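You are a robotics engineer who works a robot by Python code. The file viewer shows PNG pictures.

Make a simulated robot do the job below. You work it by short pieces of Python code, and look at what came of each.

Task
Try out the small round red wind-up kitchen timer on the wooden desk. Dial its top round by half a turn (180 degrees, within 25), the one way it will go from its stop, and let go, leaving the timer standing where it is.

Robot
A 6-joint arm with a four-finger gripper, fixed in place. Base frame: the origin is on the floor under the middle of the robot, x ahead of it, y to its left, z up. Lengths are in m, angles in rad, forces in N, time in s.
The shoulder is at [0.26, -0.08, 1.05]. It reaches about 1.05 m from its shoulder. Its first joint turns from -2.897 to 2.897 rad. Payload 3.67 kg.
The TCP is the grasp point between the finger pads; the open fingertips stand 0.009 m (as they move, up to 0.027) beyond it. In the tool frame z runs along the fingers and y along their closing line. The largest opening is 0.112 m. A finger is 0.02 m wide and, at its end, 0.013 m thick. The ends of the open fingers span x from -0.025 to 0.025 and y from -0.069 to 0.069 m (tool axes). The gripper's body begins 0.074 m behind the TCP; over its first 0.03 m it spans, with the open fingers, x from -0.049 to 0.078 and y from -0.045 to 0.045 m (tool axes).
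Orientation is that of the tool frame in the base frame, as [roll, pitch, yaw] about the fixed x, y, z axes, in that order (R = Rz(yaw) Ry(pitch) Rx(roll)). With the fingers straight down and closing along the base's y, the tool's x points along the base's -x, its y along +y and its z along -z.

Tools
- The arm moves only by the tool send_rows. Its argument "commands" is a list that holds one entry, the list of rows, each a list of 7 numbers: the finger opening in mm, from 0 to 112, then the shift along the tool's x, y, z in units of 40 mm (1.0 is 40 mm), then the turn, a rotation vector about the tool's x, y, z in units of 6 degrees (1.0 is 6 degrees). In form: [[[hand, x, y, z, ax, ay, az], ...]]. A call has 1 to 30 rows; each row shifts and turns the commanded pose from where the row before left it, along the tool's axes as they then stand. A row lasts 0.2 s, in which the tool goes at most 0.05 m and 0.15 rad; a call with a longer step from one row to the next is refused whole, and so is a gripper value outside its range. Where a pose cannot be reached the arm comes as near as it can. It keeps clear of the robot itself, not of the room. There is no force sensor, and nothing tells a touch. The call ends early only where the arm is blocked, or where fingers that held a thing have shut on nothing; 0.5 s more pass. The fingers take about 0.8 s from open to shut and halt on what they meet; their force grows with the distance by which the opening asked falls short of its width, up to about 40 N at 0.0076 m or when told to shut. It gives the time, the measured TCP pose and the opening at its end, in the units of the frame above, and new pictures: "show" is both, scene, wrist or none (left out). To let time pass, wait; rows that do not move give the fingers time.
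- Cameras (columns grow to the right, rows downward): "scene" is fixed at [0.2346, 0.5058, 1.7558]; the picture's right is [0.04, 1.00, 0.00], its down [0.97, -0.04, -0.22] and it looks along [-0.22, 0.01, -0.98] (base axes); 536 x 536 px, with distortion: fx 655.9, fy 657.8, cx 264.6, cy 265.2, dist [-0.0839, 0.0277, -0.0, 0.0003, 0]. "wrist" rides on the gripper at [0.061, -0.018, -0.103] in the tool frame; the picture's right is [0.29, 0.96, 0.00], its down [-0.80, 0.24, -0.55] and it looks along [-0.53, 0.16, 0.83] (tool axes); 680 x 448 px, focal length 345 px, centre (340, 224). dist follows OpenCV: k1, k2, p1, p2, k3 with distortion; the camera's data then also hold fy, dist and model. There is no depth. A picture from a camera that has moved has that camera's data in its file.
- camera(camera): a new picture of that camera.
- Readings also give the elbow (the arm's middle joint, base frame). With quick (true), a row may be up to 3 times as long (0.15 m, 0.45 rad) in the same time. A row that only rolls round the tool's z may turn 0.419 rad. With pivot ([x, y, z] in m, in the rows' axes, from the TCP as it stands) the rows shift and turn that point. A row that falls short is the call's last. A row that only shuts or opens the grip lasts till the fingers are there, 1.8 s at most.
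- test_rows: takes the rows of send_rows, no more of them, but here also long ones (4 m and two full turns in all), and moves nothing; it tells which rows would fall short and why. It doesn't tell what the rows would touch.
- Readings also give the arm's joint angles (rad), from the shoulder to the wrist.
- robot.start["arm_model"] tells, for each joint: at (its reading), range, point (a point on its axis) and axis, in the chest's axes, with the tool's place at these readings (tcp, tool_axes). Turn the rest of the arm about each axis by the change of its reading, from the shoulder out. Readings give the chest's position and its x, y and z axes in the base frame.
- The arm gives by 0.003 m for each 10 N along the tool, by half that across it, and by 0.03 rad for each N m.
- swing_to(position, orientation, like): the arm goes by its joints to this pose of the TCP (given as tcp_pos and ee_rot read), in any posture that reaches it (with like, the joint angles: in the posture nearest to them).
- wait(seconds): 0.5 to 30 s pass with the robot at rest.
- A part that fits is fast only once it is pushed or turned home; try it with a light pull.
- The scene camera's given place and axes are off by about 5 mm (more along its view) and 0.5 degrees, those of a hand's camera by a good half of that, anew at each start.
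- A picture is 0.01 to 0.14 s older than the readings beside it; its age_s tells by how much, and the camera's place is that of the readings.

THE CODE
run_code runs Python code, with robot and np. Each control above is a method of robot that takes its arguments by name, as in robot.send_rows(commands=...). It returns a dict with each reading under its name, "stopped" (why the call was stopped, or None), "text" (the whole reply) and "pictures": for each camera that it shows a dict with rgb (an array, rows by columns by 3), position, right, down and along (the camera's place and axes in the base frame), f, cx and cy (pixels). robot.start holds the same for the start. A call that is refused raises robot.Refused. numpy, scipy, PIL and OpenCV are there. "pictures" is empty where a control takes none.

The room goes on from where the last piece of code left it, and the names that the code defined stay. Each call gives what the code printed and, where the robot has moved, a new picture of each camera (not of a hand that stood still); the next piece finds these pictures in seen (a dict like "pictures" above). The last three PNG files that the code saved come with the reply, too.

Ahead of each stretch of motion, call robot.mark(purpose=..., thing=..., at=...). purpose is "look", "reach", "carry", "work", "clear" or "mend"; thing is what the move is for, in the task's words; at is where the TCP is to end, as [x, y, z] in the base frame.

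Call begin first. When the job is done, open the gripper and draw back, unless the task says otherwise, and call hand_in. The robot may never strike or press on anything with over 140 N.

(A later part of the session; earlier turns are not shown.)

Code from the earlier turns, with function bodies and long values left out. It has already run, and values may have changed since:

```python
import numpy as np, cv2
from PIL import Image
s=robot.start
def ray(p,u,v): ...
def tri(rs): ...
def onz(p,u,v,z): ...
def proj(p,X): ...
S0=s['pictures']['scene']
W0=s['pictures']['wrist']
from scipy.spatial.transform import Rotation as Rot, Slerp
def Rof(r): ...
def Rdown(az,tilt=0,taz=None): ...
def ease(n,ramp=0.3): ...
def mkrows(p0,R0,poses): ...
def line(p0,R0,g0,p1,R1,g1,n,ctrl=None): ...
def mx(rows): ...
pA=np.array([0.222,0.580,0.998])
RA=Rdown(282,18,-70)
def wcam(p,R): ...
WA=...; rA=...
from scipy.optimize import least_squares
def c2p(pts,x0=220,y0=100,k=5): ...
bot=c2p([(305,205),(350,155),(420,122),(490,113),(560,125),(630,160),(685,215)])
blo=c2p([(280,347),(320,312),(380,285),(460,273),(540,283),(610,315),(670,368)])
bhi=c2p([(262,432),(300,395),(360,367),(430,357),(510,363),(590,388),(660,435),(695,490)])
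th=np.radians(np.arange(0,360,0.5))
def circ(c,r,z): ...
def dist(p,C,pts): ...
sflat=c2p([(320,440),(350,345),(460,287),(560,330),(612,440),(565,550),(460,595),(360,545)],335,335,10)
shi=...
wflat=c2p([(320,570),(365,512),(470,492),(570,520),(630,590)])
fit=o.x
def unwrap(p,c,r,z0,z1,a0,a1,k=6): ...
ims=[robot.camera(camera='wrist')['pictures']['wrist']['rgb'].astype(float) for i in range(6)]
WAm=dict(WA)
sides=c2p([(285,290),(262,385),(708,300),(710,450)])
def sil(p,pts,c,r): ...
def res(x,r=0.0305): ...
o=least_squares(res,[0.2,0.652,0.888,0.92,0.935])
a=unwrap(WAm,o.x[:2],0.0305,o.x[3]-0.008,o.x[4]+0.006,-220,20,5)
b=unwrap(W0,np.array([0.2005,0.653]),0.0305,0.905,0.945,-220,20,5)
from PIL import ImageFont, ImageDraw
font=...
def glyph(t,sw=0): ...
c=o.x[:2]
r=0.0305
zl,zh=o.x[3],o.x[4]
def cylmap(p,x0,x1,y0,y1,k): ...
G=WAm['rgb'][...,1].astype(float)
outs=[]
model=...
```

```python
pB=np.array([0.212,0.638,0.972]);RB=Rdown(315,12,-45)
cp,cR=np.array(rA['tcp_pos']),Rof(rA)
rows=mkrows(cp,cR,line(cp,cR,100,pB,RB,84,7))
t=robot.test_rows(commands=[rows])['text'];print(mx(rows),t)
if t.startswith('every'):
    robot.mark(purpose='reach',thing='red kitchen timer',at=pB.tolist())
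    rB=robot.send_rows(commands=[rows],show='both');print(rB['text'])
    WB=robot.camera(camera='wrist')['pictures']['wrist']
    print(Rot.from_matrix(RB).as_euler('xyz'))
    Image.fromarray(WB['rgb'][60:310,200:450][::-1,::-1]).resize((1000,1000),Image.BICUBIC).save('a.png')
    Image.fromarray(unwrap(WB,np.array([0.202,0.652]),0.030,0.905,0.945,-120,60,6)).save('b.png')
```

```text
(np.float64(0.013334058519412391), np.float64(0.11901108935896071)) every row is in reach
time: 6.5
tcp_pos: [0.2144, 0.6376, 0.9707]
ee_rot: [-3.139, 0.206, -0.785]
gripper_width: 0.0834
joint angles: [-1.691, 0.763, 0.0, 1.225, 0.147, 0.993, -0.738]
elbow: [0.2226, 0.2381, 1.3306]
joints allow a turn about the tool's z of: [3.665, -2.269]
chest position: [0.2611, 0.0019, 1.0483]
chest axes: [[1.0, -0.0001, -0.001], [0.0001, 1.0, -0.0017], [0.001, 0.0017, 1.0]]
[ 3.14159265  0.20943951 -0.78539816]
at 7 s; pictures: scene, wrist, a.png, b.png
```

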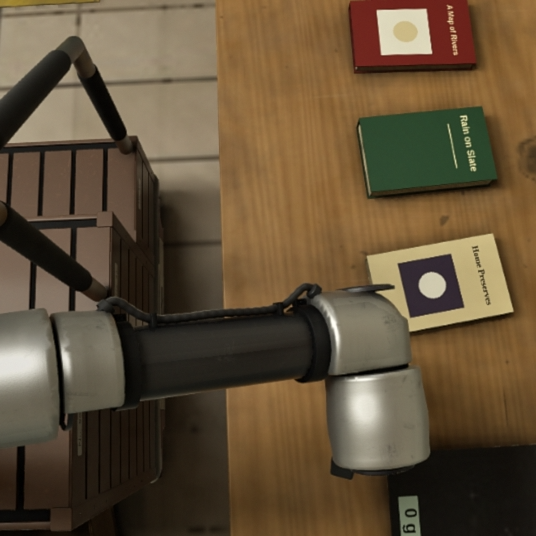

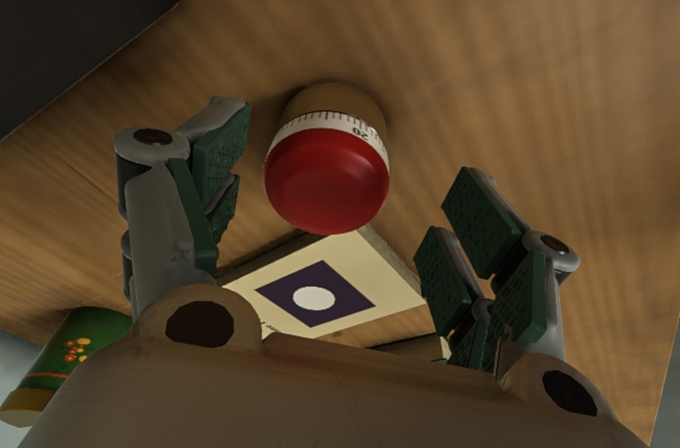

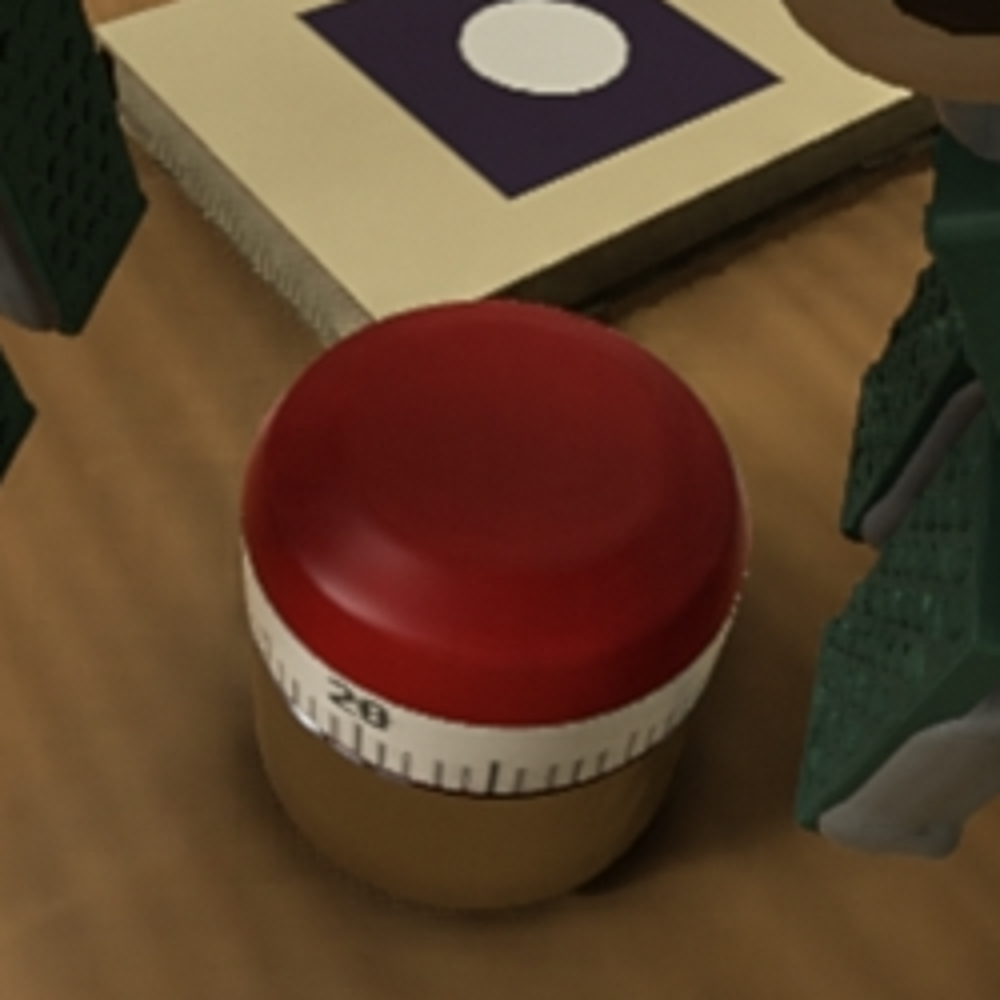

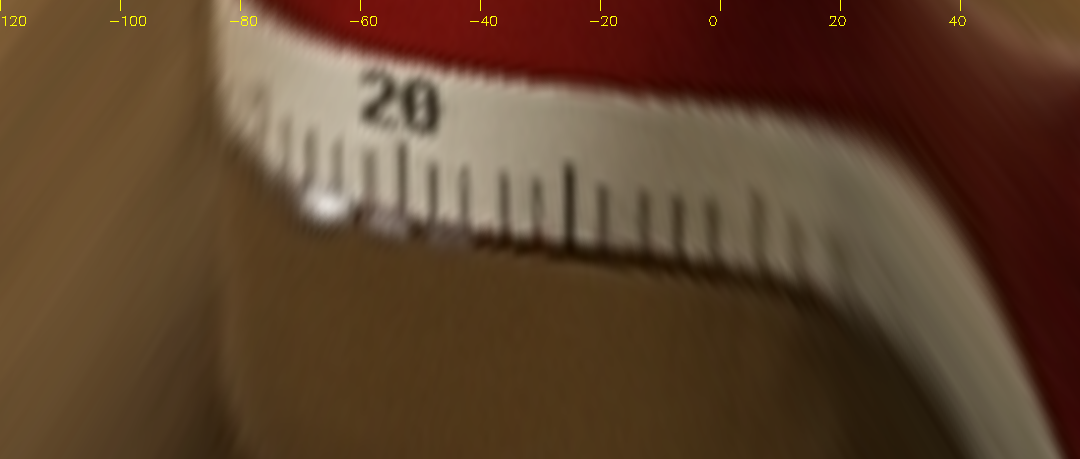

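```python
rr=robot.camera(camera='wrist');print(rr['text']);print(WB['position'],rB['pictures']['wrist']['position'])
def edges(p,c,r,zl,zh,azs):
    # sub-pixel band edges along vertical lines of the cylinder
    g=p['rgb'][...,2].astype(np.float32)+p['rgb'][...,1];lo=[];hi=[]
    for a in np.radians(azs):
        z=np.arange(zl-0.009,zh+0.009,0.0001)
        X=np.stack([np.full_like(z,c[0]+r*np.cos(a)),np.full_like(z,c[1]+r*np.sin(a)),z],1);q=proj(p,X).astype(np.float32)
        v=cv2.remap(g,q[None,:,0],q[None,:,1],cv2.INTER_LINEAR)[0]
        w=np.percentile(v,85);i=np.where(v>(w+v[-1])/2)[0][-1];j=np.where(v>(w+v[0])/2)[0][0]
        hi.append(q[i]);lo.append(q[j])
    return np.array(lo,float),np.array(hi,float)
loA,hiA=edges(WAm,[0.2019,0.653],0.03,0.9196,0.9339,np.arange(-125,-10,5))
loB,hiB=edges(WB,[0.2035,0.654],0.0295,0.9196,0.9339,np.arange(-80,25,5))
def c2pB(pts): return np.array([[449-((x+.5)/4-.5),309-((y+.5)/4-.5)] for x,y in pts])
botB=c2pB([(275,775),(320,845),(390,892),(470,908),(550,897),(620,858),(660,805)])
def fitone(p,lo,hi,bo,r):
    def res(x):
        f=lambda pts,rr,z:[np.linalg.norm(onz(p,*a,z)[:2]-x[:2])-rr for a in pts]
        return np.r_[f(bo,r-0.001,x[2]),f(lo,r,x[3]),f(hi,r,x[4])]*1000
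    q=least_squares(res,[0.2,0.652,0.888,0.92,0.935],loss='soft_l1',f_scale=0.2);return np.round(q.x,4),np.round(np.std(q.fun),2)
for r in (0.029,0.0295,0.03,0.0305,0.031):
    print(r,fitone(WA,loA,hiA,bot,r),fitone(WB,loB,hiB,botB,r))
for z in (0.93,0.935,0.94):
    P=np.array([onz(S0,*a,z)[:2] for a in shi]);q=least_squares(lambda x:np.linalg.norm(P-x[:2],axis=1)-x[2],[.2,.65,.03]);print('scene',z,q.x)
print(tri([ray(WA,390,271.5),ray(WB,313.5,298)]),tri([ray(W0,564,185),ray(WB,313.5,298)]))
im=cv2.resize(WB['rgb'],None,fx=2,fy=2,interpolation=cv2.INTER_CUBIC)
for q in np.r_[loB,hiB,botB]: cv2.circle(im,tuple(int(round(v*2+.5)) for v in q),1,(0,255,255),-1)
Image.fromarray(im).save('a.png')
```

```text
taken
[0.2836 0.5938 1.0607] [0.2836 0.5938 1.0607]
0.029 (array([0.2031, 0.6492, 0.8901, 0.9235, 0.937 ]), np.float64(0.53)) (array([0.204 , 0.6531, 0.8926, 0.925 , 0.9381]), np.float64(0.57))
0.0295 (array([0.2021, 0.6518, 0.8868, 0.9208, 0.9345]), np.float64(0.54)) (array([0.2026, 0.6541, 0.8898, 0.9226, 0.936 ]), np.float64(0.58))
0.03 (array([0.2011, 0.6545, 0.8836, 0.9181, 0.932 ]), np.float64(0.55)) (array([0.2013, 0.6552, 0.8869, 0.9202, 0.9339]), np.float64(0.59))
0.0305 (array([0.2001, 0.6571, 0.8803, 0.9154, 0.9295]), np.float64(0.55)) (array([0.1999, 0.6562, 0.884 , 0.9179, 0.9317]), np.float64(0.6))
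0.031 (array([0.1991, 0.6598, 0.8771, 0.9127, 0.9271]), np.float64(0.56)) (array([0.1985, 0.6572, 0.8811, 0.9155, 0.9296]), np.float64(0.61))
scene 0.93 [0.20100402 0.65026355 0.0305013 ]
scene 0.935 [0.20120744 0.64938886 0.03031662]
scene 0.94 [0.20141085 0.64851417 0.03013195]
(array([0.08035344, 0.74070666, 0.90055221]), [np.float64(0.0004988855883632533), np.float64(0.000498885588363379)]) (array([0.08176667, 0.7387654 , 0.90155681]), [np.float64(0.0011372098334721207), np.float64(0.0011372098334721662)])
at 7 s; pictures: a.png
```

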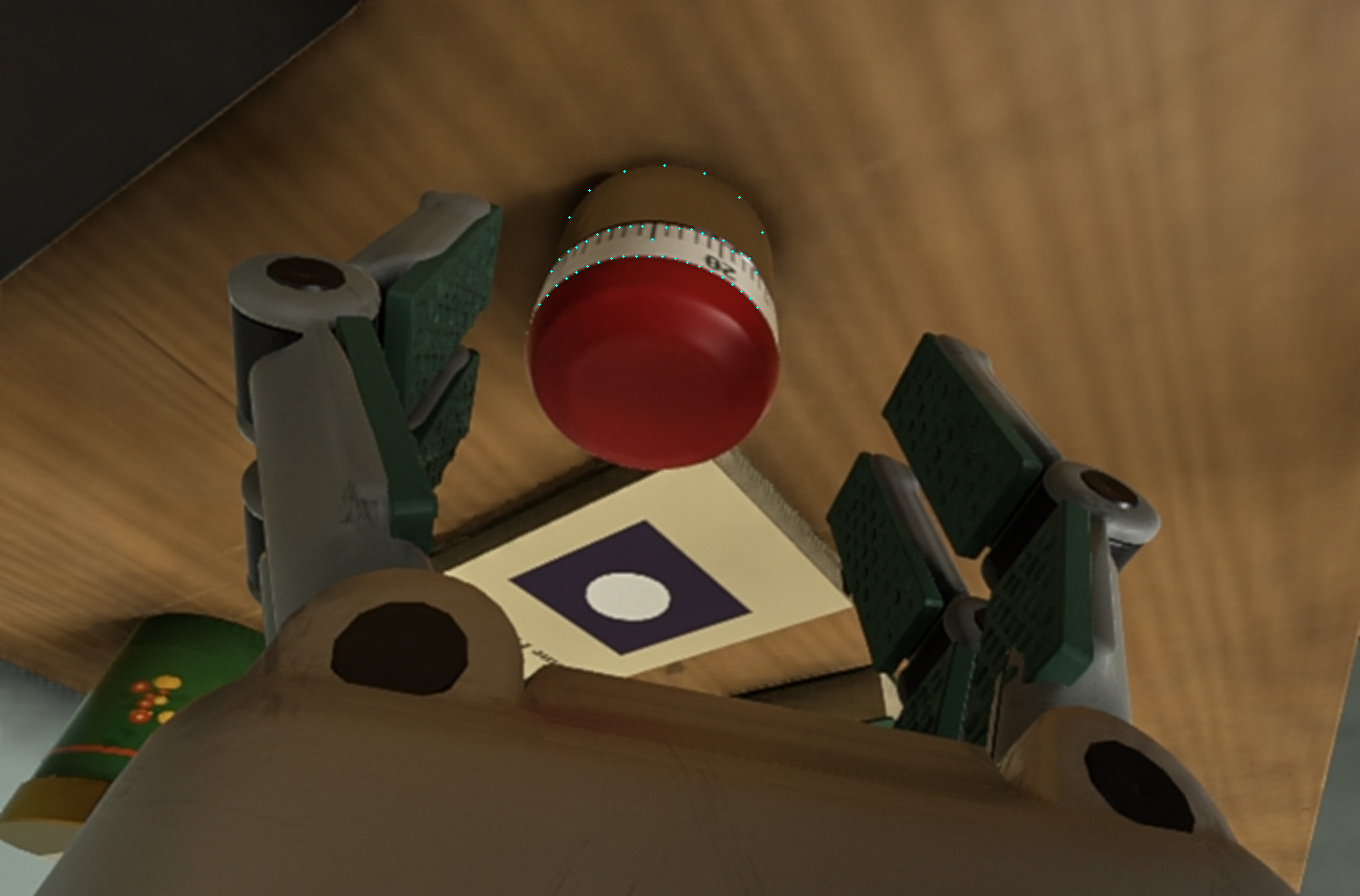

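```python
def toolpt(p,r,u,v,y):
    o_,d=ray(p,u,v);R=Rof(r);o_=R.T@(o_-np.array(r['tcp_pos']));d=R.T@d;return o_+d*(y-o_[1])/d[1]
for u,v in [(925,335),(882,412),(862,453),(827,517),(1025,460),(957,552)]: print('R84',np.round(toolpt(WB,rB,u/2-.25,v/2-.25,0.0417),4))
for u,v in [(502,207),(490,305),(478,352),(470,428),(412,292)]: print('L84',np.round(toolpt(WB,rB,u/2-.25,v/2-.25,-0.0417),4))
for u,v in [(1007,378),(959,457),(932,498)]: print('R112',np.round(toolpt(W0,s,u/2-.25,v/2-.25,0.056),4))
for u,v in [(400,198),(394,308),(388,358)]: print('L112',np.round(toolpt(W0,s,u/2-.25,v/2-.25,-0.056),4))
# monospaced stroke digits like those on the band
def arc(cx,cy,rx,ry,a,b): t=np.radians(np.linspace(a,b,30));return np.c_[cx+rx*np.cos(t),cy-ry*np.sin(t)]
ST={'0':[arc(30,36,18,31,0,360),[(30,35),(30,37)]],
    '1':[[(13,11),(31,6),(31,67)],[(14,67),(49,67)]],
    '2':[np.r_[arc(27,21,18,16,140,-35),[(12,67),(47,67)]]],
    '3':[arc(27,19,18,14,140,-100),arc(27,50,20,17,100,-145)],
    '4':[[(40,67),(40,6),(10,50),(52,50)]],
    '5':[[(44,6),(15,6),(15,32)],arc(27,48,20,19,125,-140)]}
def glyph2(t,w=11):
    im=np.zeros((90,130),np.uint8)
    for i,ch in enumerate(t):
        for st in ST[ch]: cv2.polylines(im,[np.int32(np.round(np.array(st)+[5+60*i,8]))],False,255,w,cv2.LINE_AA)
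    return im.astype(np.float32)/255
outs=[]
for box,a0 in [((346,362,175,195),-119)]:
    k=6;r=0.0305;AZ,Z,ok=cylmap(WA,*box,k);az1,z1,ok1=cylmap(WA,*box,1)
    m=ok1&(abs(az1-a0)<13)&(z1<zh-0.0015)&(z1>zh-0.0072)
    g=G[box[2]:box[3],box[0]:box[1]];tiles=[g]
    for t in ['10','30','20','40','50']:
        gl=glyph2(t)
        best=min((least_squares(lambda x:(model(x)-g)[m],[a0+da,4,16,5.8,.5],diff_step=[.002,.03,.02,.03,.1],bounds=([a0-5,2.5,12,4,.1],[a0+5,6,20,7.5,.9])) for da in(-1.5,0,1.5)),key=lambda q:q.cost)
        print(a0,t,round(np.sqrt(2*best.cost/m.sum()),1),np.round(best.x,2));tiles.append(np.where(m,model(best.x),g))
    outs.append(cv2.resize(np.clip((np.hstack(tiles[:3])-50)*1.8,0,255).astype(np.uint8),(1320,550),interpolation=cv2.INTER_NEAREST))
Image.fromarray(np.vstack(outs)).save('a.png')
Image.fromarray(unwrap(WB,np.array([0.2013,0.6552]),0.030,0.905,0.945,-120,60,6)).save('b.png')
```

```text
R84 [0.0212 0.0417 0.0158]
R84 [0.0033 0.0417 0.0163]
R84 [-0.0066  0.0417  0.0155]
R84 [-0.0248  0.0417  0.0156]
R84 [ 0.0226  0.0417 -0.0277]
R84 [ 0.0047  0.0417 -0.0271]
L84 [ 0.015  -0.0417  0.0363]
L84 [-0.0082 -0.0417  0.0405]
L84 [-0.0172 -0.0417  0.0345]
L84 [-0.0413 -0.0417  0.0397]
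L84 [ 0.019  -0.0417 -0.0199]
R112 [0.023  0.056  0.0088]
R112 [0.0051 0.056  0.0082]
R112 [-0.0057  0.056   0.0085]
L112 [ 0.0196 -0.056   0.0195]
L112 [-0.0019 -0.056   0.0209]
L112 [-0.0122 -0.056   0.0195]
-119 10 11.6 [-119.06    3.89   16.68    6.5     0.82]
-119 30 10.2 [-119.13    4.09   17.21    6.58    0.74]
-119 20 12.5 [-118.99    4.06   16.35    6.45    0.88]
-119 40 13.5 [-118.92    3.92   16.54    7.5     0.86]
-119 50 10.4 [-118.74    3.94   16.1     6.88    0.82]
at 7 s; pictures: a.png, b.png
```

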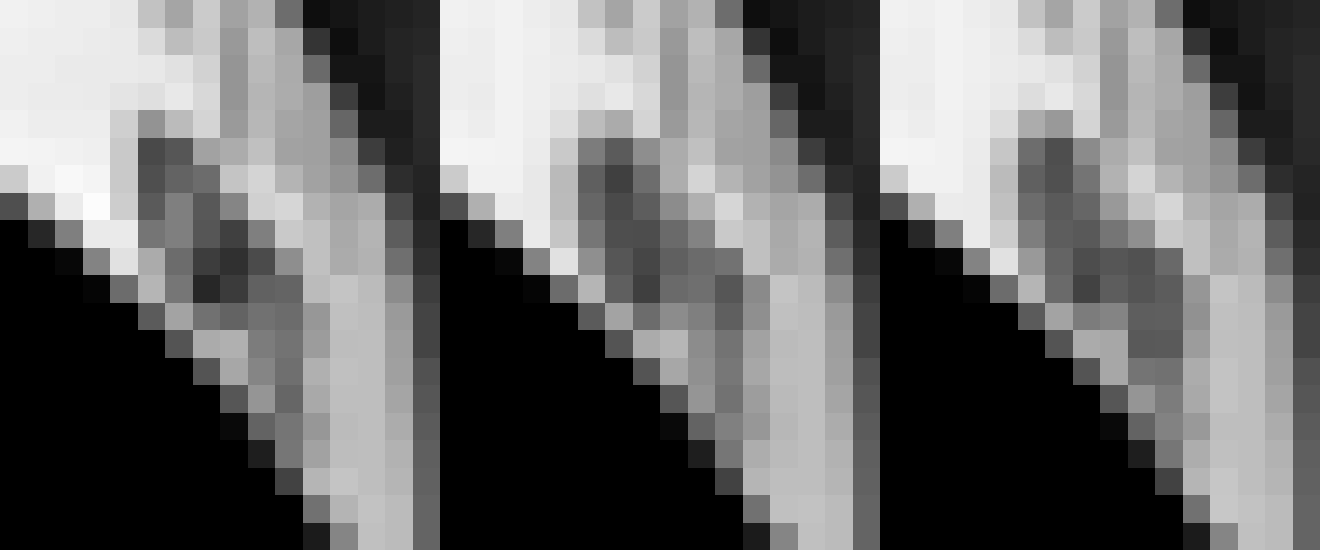

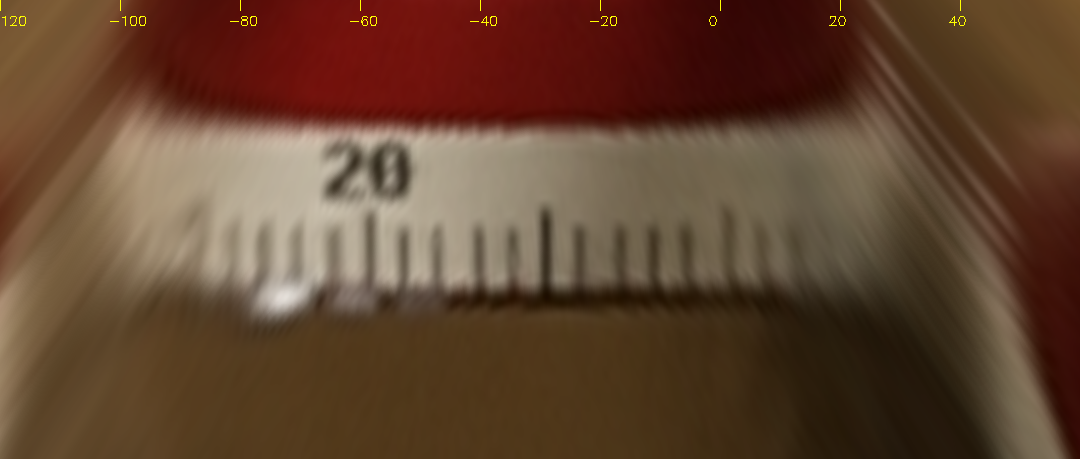

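```python
def crop(p,x0,y0,w,h,k=6,gam=0.6):
    im=cv2.resize(p['rgb'][y0:y0+h,x0:x0+w],None,fx=k,fy=k,interpolation=cv2.INTER_CUBIC)
    im=(255*(im/255.)**gam).astype(np.uint8)
    for x in range(-(-x0//10)*10,x0+w,10):
        X=int((x-x0+.5)*k);cv2.line(im,(X,0),(X,8),(255,255,0),1);cv2.putText(im,str(x),(X-12,20),0,0.4,(255,255,0),1)
    for y in range(-(-y0//10)*10,y0+h,10):
        Y=int((y-y0+.5)*k);cv2.line(im,(0,Y),(8,Y),(255,255,0),1);cv2.putText(im,str(y),(10,Y+4),0,0.4,(255,255,0),1)
    return im
WBm=dict(WB);WBm['rgb']=np.mean([robot.camera(camera='wrist')['pictures']['wrist']['rgb'] for i in range(5)],0).round().astype(np.uint8)
Image.fromarray(np.hstack([crop(WBm,180,85,90,180),crop(WBm,400,160,130,180)])).save('a.png')
Image.fromarray(np.hstack([crop(W0,115,80,95,190,5),crop(W0,435,180,160,190,5)])).save('b.png')
```

```text
at 7 s; pictures: a.png, b.png
```

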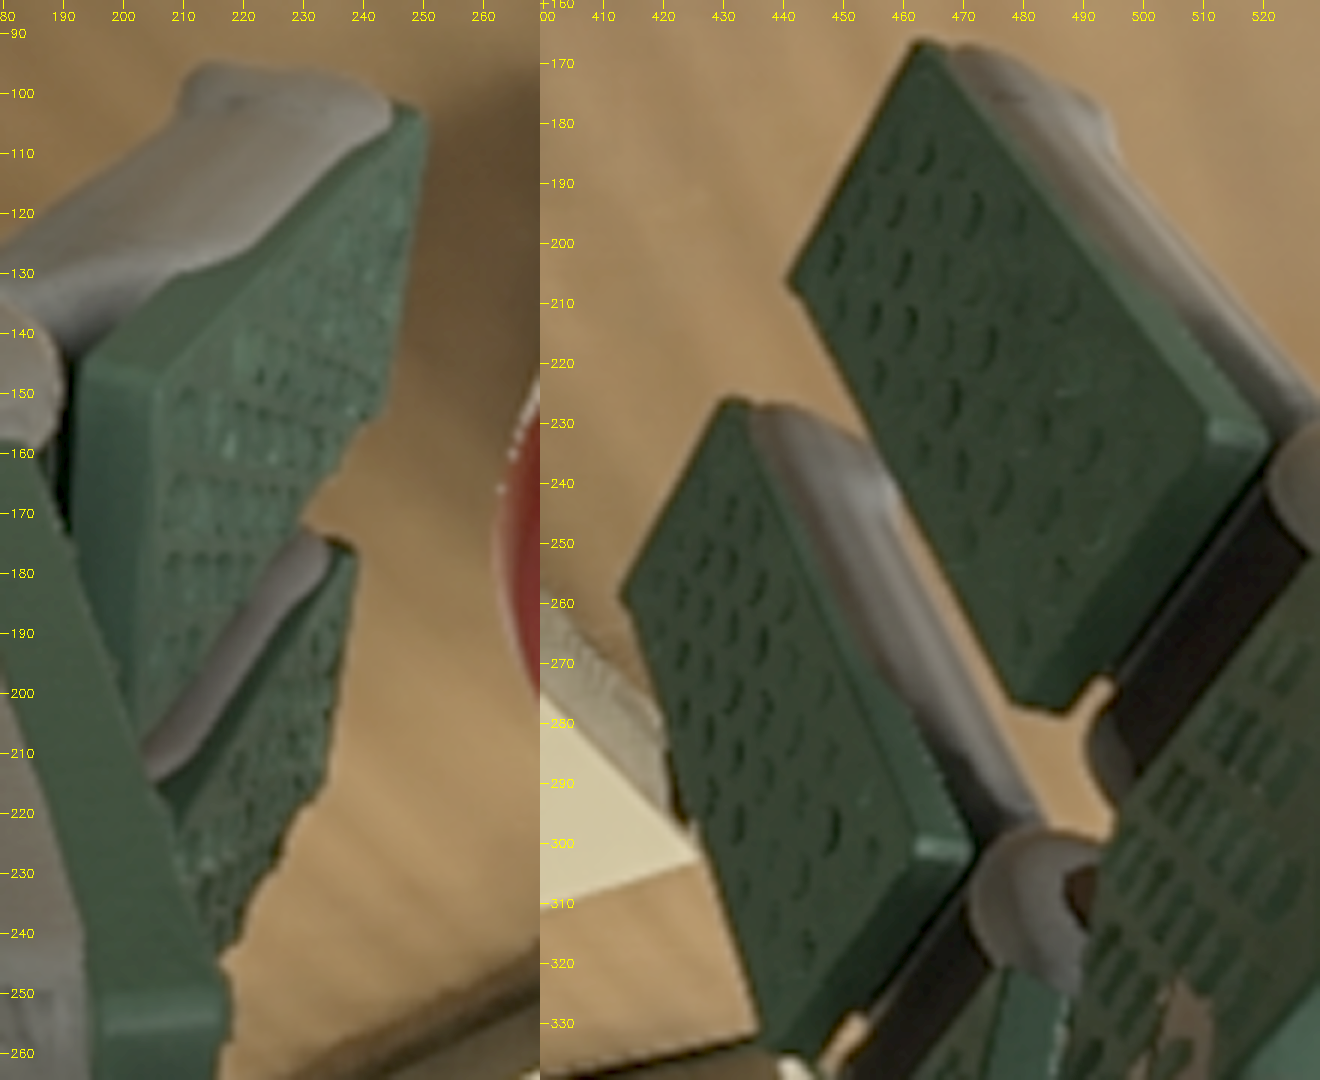

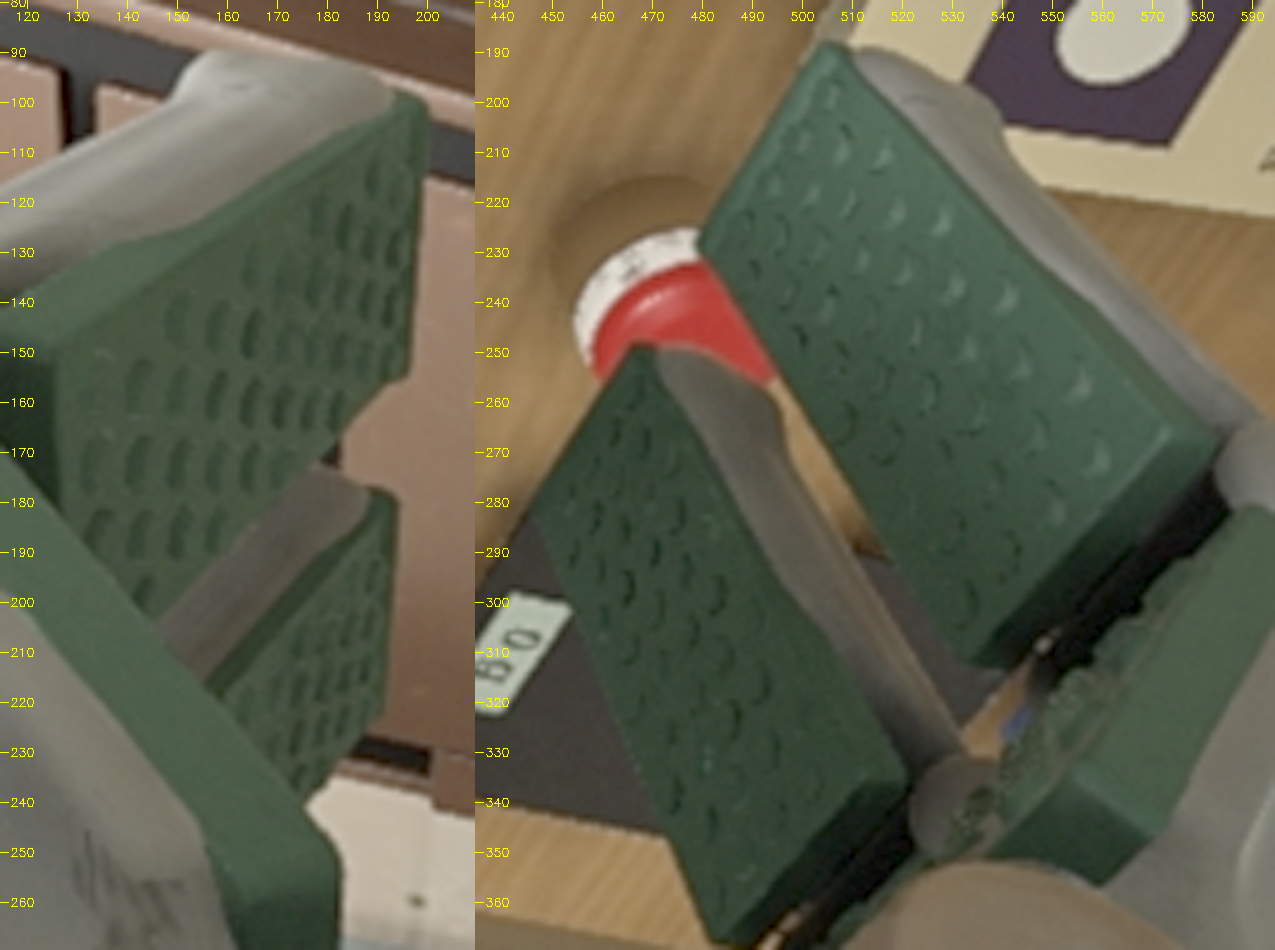

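```python
# (side, xidx, tip?/root, u, v)
P84=[(-1,0,1,251,103.5),(-1,1,1,243.5,153),(-1,2,1,239,176.5),(-1,3,1,233.5,215),(-1,0,0,205.8,148),
     (1,0,1,462,166),(1,1,1,440.3,206.3),(1,2,1,430,225.7),(1,3,1,412.3,258.5),(1,0,0,511.5,231),(1,1,0,478,277),(1,2,0,462.5,300.5),(1,3,0,437,335)]
P112=[(-1,0,1,200.3,100),(-1,1,1,196.3,154.5),(-1,2,1,194.2,178),(-1,3,1,191.3,221.5),(-1,0,0,125,149.5),
     (1,0,1,504,187.5),(1,1,1,478.5,228),(1,2,1,466,248),(1,3,1,445,281.5),(1,0,0,574,265),(1,1,0,532,311.5),(1,2,0,512.5,335),(1,3,0,481.5,368)]
R0=Rof(s);Cp0=R0.T@(W0['position']-np.array(s['tcp_pos']));CR0=R0.T@np.stack([W0['right'],W0['down'],W0['along']],1)
print(Cp0, Rof(rB).T@(WB['position']-np.array(rB['tcp_pos'])))
def fix(p,r,x):
    R=Rof(r);q=dict(p);q['position']=p['position']+R@x[:3];T=R@Rot.from_rotvec(x[3:6]).as_matrix()@R.T
    for k_ in('right','down','along'): q[k_]=T@p[k_]
    return q
def resall(x,wt=1):
    C=Rot.from_rotvec(x[3:6]).as_matrix()@CR0;pc=Cp0+x[:3]
    a,b,z112,z84,L,dy=x[6:12];xs=[a,b,-b,-a];out=[]
    for P,w,zt in((P84,0.0834,z84),(P112,0.112,z112)):
        for sd,i,tp,u,v in P:
            X=C.T@(np.array([xs[i],sd*(w/2+dy),zt-(0 if tp else L)])-pc);out+=[(339.5+344.9*X[0]/X[2]-u)/.7,(223.5+344.9*X[1]/X[2]-v)/.7]
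    out+=list(x[:3]/0.003)+list(x[3:6]/0.005)+[(a-0.0245)/0.0007,(z112-0.0088)/0.0007,dy/0.0015]
    cx_,cy_,r_,z0,z1,z2=x[12:18]
    for j,(p,rd,lo,hi,bo) in enumerate(((WA,rA,loA,hiA,bot),(WB,rB,loB,hiB,botB))):
        q=fix(p,rd,x);q['position']=q['position']+x[18+3*j:21+3*j]
        f=lambda pts,rr,z:[(np.linalg.norm(onz(q,*(a_+.5),z)[:2]-[cx_,cy_])-rr)/0.0003*wt for a_ in pts]
        out+=f(bo,r_-0.001,z0)+f(lo,r_,z1)+f(hi,r_,z2)
    out+=list(x[18:24]/0.0008)
    return np.array(out)
x0=np.r_[np.zeros(6),0.0245,0.005,0.009,0.018,0.045,0,0.2013,0.655,0.03,0.886,0.9195,0.9335,np.zeros(6)]
cal=least_squares(resall,x0,loss='soft_l1',x_scale=0.001);np.set_printoptions(suppress=True,precision=4)
print(cal.x[:6],cal.x[6:12],cal.x[12:18],cal.x[18:],sep='\n');print(np.round(cal.fun[:61],1))
print(tri([ray(fix(WA,rA,cal.x),390,271.5),ray(fix(WB,rB,cal.x),313.5,298),ray(fix(W0,s,cal.x),564,185)]))
```

```text
[ 0.06221083 -0.01820179 -0.10351081] [ 0.05981151 -0.01819942 -0.10439561]
[ 0.0016 -0.0036 -0.0056 -0.0053  0.0145  0.001 ]
[0.0248 0.0053 0.009  0.02   0.046  0.001 ]
[0.2024 0.6563 0.0314 0.8797 0.916  0.9307]
[-0.0001  0.0006  0.0009  0.0001 -0.0006 -0.0009]
[-0.6  0.2 -0.9 -0.6  0.2 -0.4 -0.8  0.4  9.5  2.1 -0.1 -0.1  0.5 -0.3
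  0.4  0.1  0.9 -0.1 -1.8 -2.3 -1.2  1.2 -1.3  0.1 -0.8  3.3 -0.1 -1.2
 -0.5 -2.1 -0.5  1.1 -1.2 -0.9  7.7  0.4  0.3 -0.2  0.6 -0.1  0.9 -0.5
  1.8 -1.6 -0.7 -1.1  0.1  1.4  0.4 -0.1  0.5  4.1  0.5 -1.2 -1.9 -1.1
  2.9  0.2  0.4  0.3  0.6]
(array([0.0768, 0.7457, 0.8948]), [np.float64(0.0010848507857322382), np.float64(0.000588449755557112), np.float64(0.0006443919122094877)])
at 7 s; pictures: none, as the robot has not moved
```

```python
Cp0=np.array([0.061,-0.0182,-0.1035])
def resall(x,wt=0.5):
    C=Rot.from_rotvec(x[3:6]).as_matrix()@CR0;pc=Cp0+x[:3]
    a,b,z112,z84,L,dy=x[6:12];xs=[a,b,-b,-a];out=[]
    for P,w,zt,toe,d2 in((P84,0.0834,z84,x[24],x[26]),(P112,0.112,z112,x[25],0)):
        for sd,i,tp,u,v in P:
            X=C.T@(np.array([xs[i],sd*(w/2+dy+d2+(0 if tp else toe)),zt-(0 if tp else L)])-pc);out+=[(339.5+344.9*X[0]/X[2]-u)/.7,(223.5+344.9*X[1]/X[2]-v)/.7]
    out+=list(x[:3]/0.003)+list(x[3:6]/0.005)+[(a-0.0245)/0.0007,(z112-0.0088)/0.0007,dy/0.002]
    cx_,cy_,r_,z0,z1,z2=x[12:18]
    for j,(p,rd,lo,hi,bo) in enumerate(((WA,rA,loA,hiA,bot),(WB,rB,loB,hiB,botB))):
        q=fix(p,rd,x);q['position']=q['position']+x[18+3*j:21+3*j]
        f=lambda pts,rr,z:[(np.linalg.norm(onz(q,*(a_+.5),z)[:2]-[cx_,cy_])-rr)/0.0003*wt for a_ in pts]
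        out+=f(bo,r_-0.001,z0)+f(lo,r_,z1)+f(hi,r_,z2)
    out+=list(x[18:24]/0.001)+[x[26]/0.0005]
    return np.array(out)
cal=least_squares(resall,np.r_[x0,0,0,0],loss='soft_l1',x_scale=0.001)
print(cal.x[:6],cal.x[6:12],cal.x[12:18],cal.x[18:],sep='\n');print(np.round(cal.fun[:61],1))
print(np.sqrt(np.diag(np.linalg.inv(cal.jac.T@cal.jac))))
print(tri([ray(fix(WA,rA,cal.x),390.5,272),ray(fix(WB,rB,cal.x),314,298.5),ray(fix(W0,s,cal.x),564.5,185.5)]))
print(tri([ray(fix(WB,rB,cal.x),337,333.5),ray(fix(W0,s,cal.x),619.5,127)]))
```

```text
[ 0.0032 -0.0024 -0.0011 -0.002  -0.0032  0.0024]
[ 0.0242  0.0052  0.0089  0.0195  0.043  -0.001 ]
[0.2019 0.6566 0.0309 0.8803 0.9152 0.9293]
[-0.0002  0.0004  0.0002  0.0002 -0.0004 -0.0002  0.0017  0.0017  0.0004]
[-0.5  0.3 -0.5 -0.3  0.7  0.   0.1  0.5  0.8  0.3 -0.1 -0.1 -0.  -0.2
 -0.5  0.2 -0.2 -0.2  0.2 -1.3  0.5  0.6  0.1 -1.   0.6  0.7 -0.2 -0.2
 -0.1 -1.1  0.2  2.2 -0.  -0.3 -0.2 -0.5  0.2  0.5 -0.2  0.6 -0.3  0.2
  0.2 -1.3 -0.7  0.1 -0.1  0.7 -0.  -1.5  0.2  1.   1.1 -0.8 -0.4 -0.4
 -0.6  0.5 -0.4  0.1 -0.5]
[0.0012 0.0005 0.002  0.0023 0.0033 0.0017 0.0004 0.0001 0.0007 0.0008
 0.0008 0.001  0.0015 0.002  0.0007 0.0034 0.0029 0.0026 0.0008 0.0011
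 0.0009 0.0008 0.0011 0.0009 0.0002 0.0002 0.0003]
(array([0.082 , 0.7403, 0.9008]), [np.float64(0.0004451593375678619), np.float64(0.0012367398142617261), np.float64(0.0008368679305197224)])
(array([-0.0118,  0.7719,  0.8816]), [np.float64(0.0007321662947738898), np.float64(0.000732166294773753)])
at 7 s; pictures: none, as the robot has not moved
```

```python
def integ(p,R,rows):
    p=np.array(p)
    for r_ in rows: p=p+R@np.array(r_[1:4])*.04;R=R@Rot.from_rotvec(np.array(r_[4:])*np.radians(6)).as_matrix()
    return p,R
ip,iR=integ(pA,RA,rows);print(ip,Rot.from_matrix(iR).as_euler('xyz'))
cp=(ip+np.array(rB['tcp_pos']))/2;cR=Rot.from_matrix([iR,Rof(rB)]).mean().as_matrix()
pC=np.array([0.202,0.6563,0.945]);RC=Rdown(20)
rows=mkrows(cp,cR,line(cp,cR,84,pC,RC,78,11,(0.202,0.6563,0.968)))
t=robot.test_rows(commands=[rows+[[78,0,0,0,0,0,15]]*2])['text'];print(mx(rows),t)
if t.startswith('every') and mx(rows)[1]<0.15:
    robot.mark(purpose='reach',thing='top of the red kitchen timer',at=pC.tolist())
    rC=robot.send_rows(commands=[rows],show='both');print(rC['text']);cp,cR=pC,RC
    def avg(n=5,cam='wrist'):
        ps=[robot.camera(camera=cam)['pictures'][cam] for i in range(n)];q=dict(ps[-1]);q['rgb']=np.mean([p['rgb'] for p in ps],0).round().astype(np.uint8);return q
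    WC=avg()
    Image.fromarray((255*(WC['rgb'][90:340,200:450][::-1,::-1]/255.)**.7).astype(np.uint8)).resize((1000,1000),Image.BICUBIC).save('a.png')
    Image.fromarray(unwrap(fix(WC,rC,cal.x),cal.x[12:14],cal.x[14],0.89,0.94,-50,130,6)).save('b.png')
```

```text
[0.2147 0.6382 0.969 ] [-3.1392  0.2055 -0.7837]
(np.float64(0.004836980843200734), np.float64(0.1488461382857974)) every row is in reach
time: 9.2
tcp_pos: [0.2012, 0.6544, 0.945]
ee_rot: [3.137, 0.005, 0.354]
gripper_width: 0.0776
joint angles: [-1.744, 0.935, 0.0, 0.969, 0.003, 1.241, -1.752]
elbow: [0.1955, 0.2813, 1.2679]
joints allow a turn about the tool's z of: [4.712, -1.222]
chest position: [0.2611, 0.0021, 1.0483]
chest axes: [[1.0, 0.0, -0.0009], [0.0, 1.0, -0.0018], [0.0009, 0.0018, 1.0]]
at 9 s; pictures: scene, wrist, a.png, b.png
```

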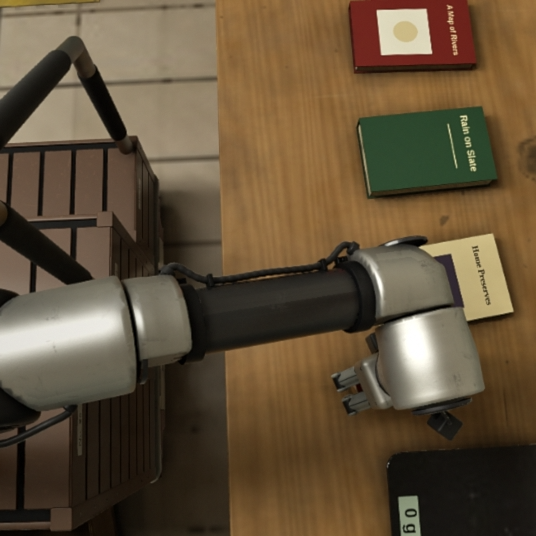

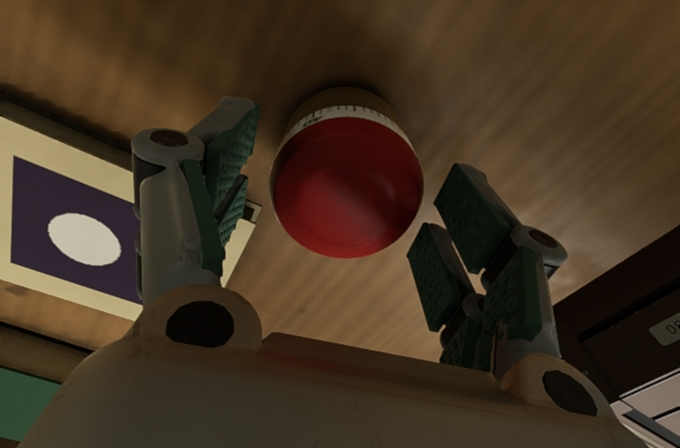

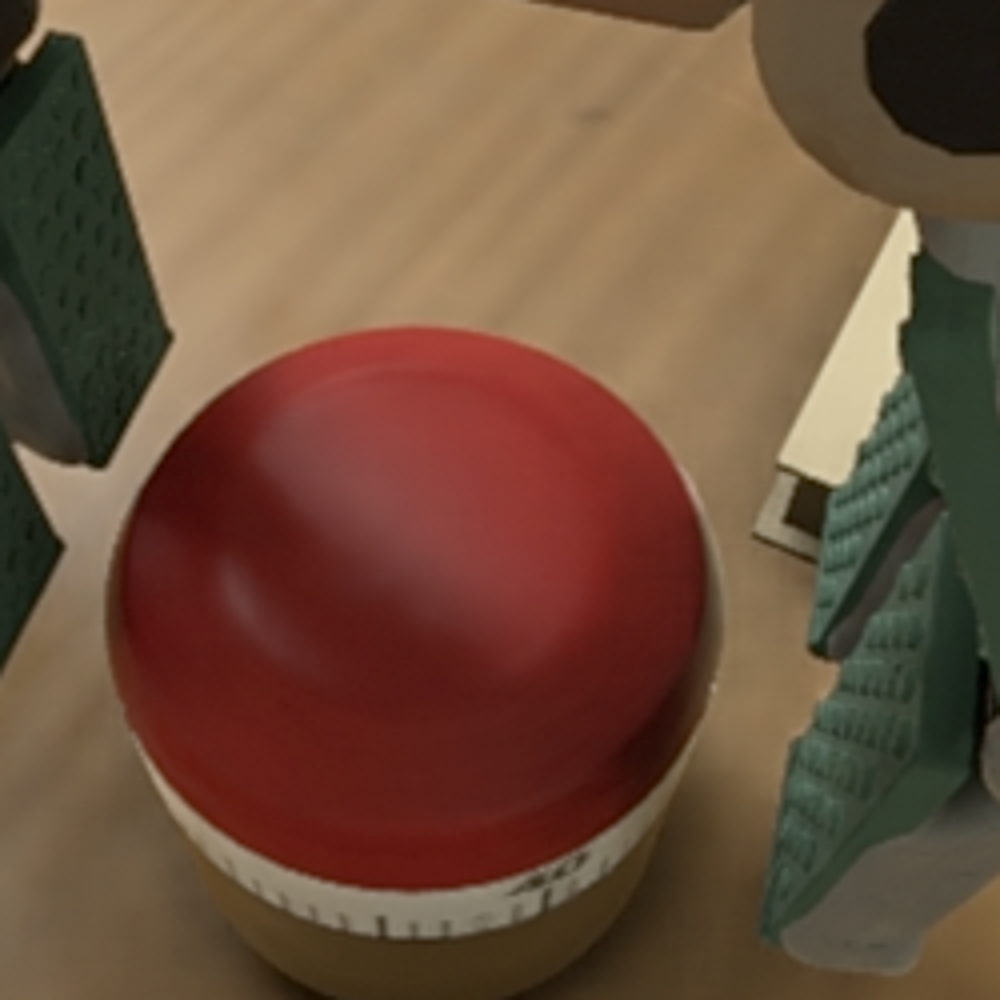

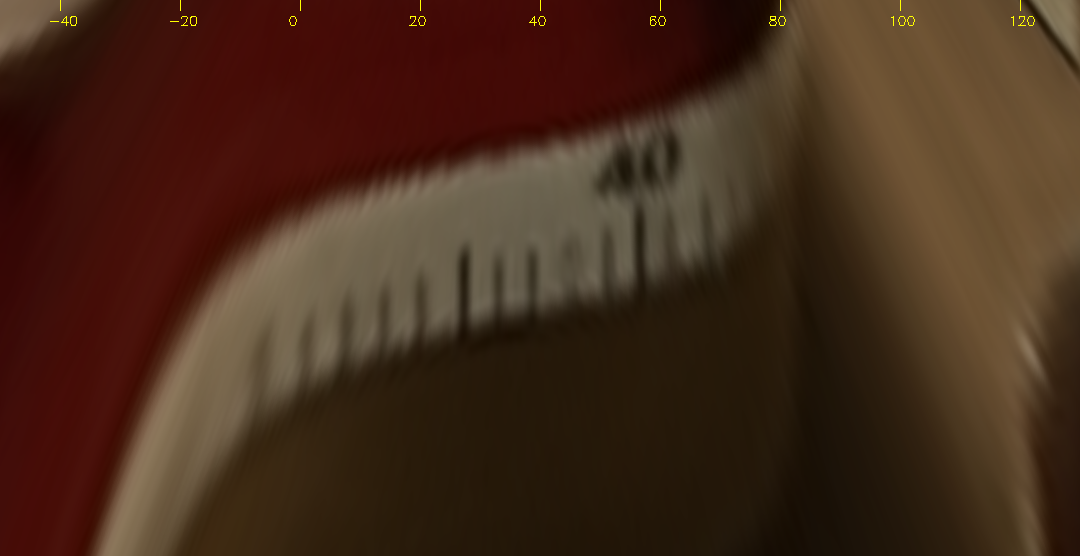

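```python
def c2pC(pts): return np.array([[449-((x+.5)/4-.5),339-((y+.5)/4-.5)] for x,y in pts])
WCf=fix(WC,rC,cal.x)
# band edges column by column
g=WC['rgb'][...,1].astype(float)+WC['rgb'][...,2]
loC=[];hiC=[]
for u in range(296,398,4):
    v=np.arange(98,145,0.1);pr=np.interp(v,np.arange(448),g[:,u]);w=np.percentile(pr,90)
    i=np.where(pr>(w+pr[-1])/2)[0][-1];hiC.append([u,v[i]])
    if 308<u<385:
        j=np.where(pr>(w+pr[0])/2)[0][0];loC.append([u,v[j]])
loC=np.array(loC);hiC=np.r_[np.array(hiC),c2pC([(108,620),(112,560),(120,690),(722,600),(718,680),(705,510)])]
botC=np.array([[340,86.5],[320,91],[363,89.5],[380,97]])
views=[(WA,rA,loA,hiA,bot),(WB,rB,loB,hiB,botB),(WC,rC,loC,hiC,botC)]
def resall(x,wt=0.5):
    C=Rot.from_rotvec(x[3:6]).as_matrix()@CR0;pc=Cp0+x[:3]
    a,b,z112,z84,L,dy=x[6:12];xs=[a,b,-b,-a];out=[]
    for P,w,zt in((P84,0.0834,z84),(P112,0.112,z112)):
        for sd,i,tp,u,v in P:
            X=C.T@(np.array([xs[i],sd*(w/2+dy+(0 if tp else x[18])),zt-(0 if tp else L)])-pc);out+=[(339.5+344.9*X[0]/X[2]-u)/.7,(223.5+344.9*X[1]/X[2]-v)/.7]
    out+=list(x[:3]/0.003)+list(x[3:6]/0.005)+[(a-0.0245)/0.0007,(z112-0.0088)/0.0007,dy/0.002]
    cx_,cy_,r_,z0,z1,z2=x[12:18]
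    for j,(p,rd,lo,hi,bo) in enumerate(views):
        q=fix(p,rd,x);q['position']=q['position']+x[20+3*j:23+3*j]
        f=lambda pts,rr,z:[(np.linalg.norm(onz(q,*(a_+.5),z)[:2]-[cx_,cy_])-rr)/0.0003*wt for a_ in pts]
        out+=f(bo,r_-x[19],z0)+f(lo,r_,z1)+f(hi,r_,z2)
    out+=list(x[20:]/0.001)
    return np.array(out)
cal2=least_squares(resall,np.r_[cal.x[:18],0.0017,0.001,np.zeros(9)],loss='soft_l1',x_scale=0.001);x=cal2.x
print(x[:6],x[6:12],x[12:20],x[20:],sep='\n');print(np.round(cal2.fun[-75:],1))
print(np.sqrt(np.diag(np.linalg.inv(cal2.jac.T@cal2.jac))))
q=fix(WC,rC,x);pos=q['position']+x[26:29];Rc=np.stack([WC['right'],WC['down'],WC['along']],1)@CR0.T
print('seam centre in tool',Rc.T@(np.r_[x[12:14],x[16]]-pos)+Cp0+x[:3], 'tcp from cam',WC['position']-Rc@Cp0, Rot.from_matrix(Rc).as_euler('xyz'))
q['position']=pos
Image.fromarray(unwrap(q,x[12:14],x[14],0.89,0.94,-50,130,6)).save('b.png')
```

```text
[ 0.005  -0.0029 -0.0041 -0.0017 -0.0033  0.0024]
[0.0249 0.0053 0.0089 0.0198 0.0441 0.0006]
[0.2031 0.6559 0.0311 0.8814 0.9157 0.93   0.0018 0.0005]
[ 0.0003  0.0005  0.      0.0005 -0.0006 -0.0003 -0.0012  0.      0.0003]
[ 0.1  0.1  0.2  0.2  0.   0.1 -0.   0.1  0.  -0.1  0.2 -0.2  0.  -0.4
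  0.3  0.1  0.2  0.1  0.1 -0.2  0.1  0.1  0.  -0.  -0.  -0.   0.2  0.2
 -0.2  0.1  0.   0.1  0.2  0.1 -0.2 -0.2 -0.1 -0.2 -0.2  0.1 -0.2  0.1
  0.1 -0.1  0.1 -0.  -0.   0.1 -0.   0.1  0.   0.2  0.1  0.1  0.   0.1
  0.   0.1 -0.1  0.1 -0.4  0.2 -0.6 -0.6  0.1  0.4  0.3  0.5  0.   0.5
 -0.6 -0.3 -1.2  0.   0.3]
[0.0006 0.0004 0.0013 0.0023 0.0032 0.0017 0.0002 0.0001 0.0007 0.0008
 0.0005 0.0005 0.0009 0.0008 0.0004 0.0019 0.0015 0.0014 0.0002 0.0004
 0.0008 0.0011 0.0009 0.0008 0.0008 0.0009 0.0008 0.001  0.0009]
seam centre in tool [0.002  0.0004 0.0294] tcp from cam [0.2024 0.6557 0.9448] [3.1372 0.0059 0.3519]
at 9 s; pictures: b.png
```

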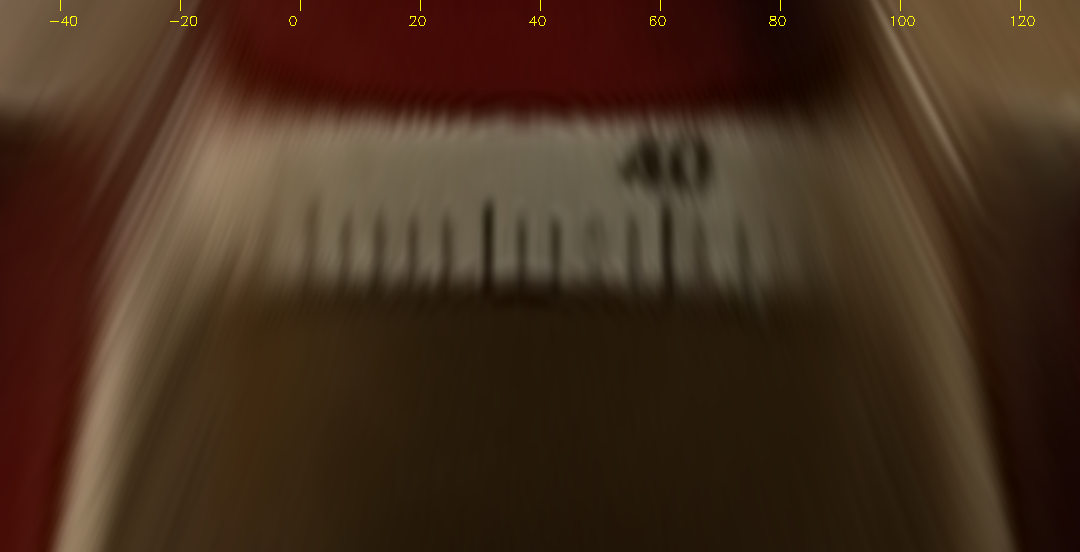

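```python
robot.mark(purpose='work',thing='top of the red kitchen timer',at=[0.2033,0.6562,0.941])
rows=[[68,0.0015/.04,0.0003/.04,0,0,0,0],[54,0,0,0,0,0,0],[54,0,0,0,0,0,0],[54,0,0,0.002/.04,0,0,0],[54,0,0,0.002/.04,0,0,0]]
rD=robot.send_rows(commands=[rows],show='both');print(rD['text']);cp,cR=integ(cp,cR,rows)
WD=avg();X=cal2.x
def bandfit(W,u0=300,u1=392):
    g=W['rgb'][...,1].astype(float)+W['rgb'][...,2];lo=[];hi=[]
    for u in range(u0,u1,3):
        v=np.arange(100,150,0.1);pr=np.interp(v,np.arange(448),g[:,u]);w=np.percentile(pr,90)
        hi.append([u,v[np.where(pr>(w+pr[-1])/2)[0][-1]]])
        if 312<u<385: lo.append([u,v[np.where(pr>(w+pr[0])/2)[0][0]]])
    C=Rot.from_rotvec(X[3:6]).as_matrix()@CR0
    T=dict(position=Cp0+X[:3],right=C[:,0],down=C[:,1],along=C[:,2],f=344.9,cx=339.5,cy=223.5)
    f=lambda y:np.array([np.linalg.norm(onz(T,*a,y[2])[:2]-y[:2])-X[14] for a in lo]+[np.linalg.norm(onz(T,*a,y[2]-(X[17]-X[16]))[:2]-y[:2])-X[14] for a in hi])*1000
    q=least_squares(f,[0,0,0.029],loss='soft_l1',f_scale=.2);return q.x,np.std(q.fun)
print(bandfit(WC),bandfit(WD))
def big(W,n): Image.fromarray((255*(W['rgb'][60:310,215:465][::-1,::-1]/255.)**.7).astype(np.uint8)).resize((1000,1000),Image.BICUBIC).save(n)
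big(WD,'a.png')
```

```text
time: 10.5
tcp_pos: [0.2031, 0.656, 0.9461]
ee_rot: [-3.136, 0.002, 0.354]
gripper_width: 0.0604
joint angles: [-1.742, 0.932, 0.0, 0.974, 0.002, 1.229, -1.752]
elbow: [0.1976, 0.2796, 1.2693]
joints allow a turn about the tool's z of: [4.712, -1.222]
chest position: [0.261, 0.0015, 1.0483]
chest axes: [[1.0, 0.0, -0.0008], [0.0, 1.0, -0.0013], [0.0008, 0.0013, 1.0]]
(array([0.0025, 0.0004, 0.0272]), np.float64(0.2539227289468367)) (array([ 0.0011, -0.0003,  0.0287]), np.float64(0.25289466511548414))
at 11 s; pictures: scene, wrist, a.png
```

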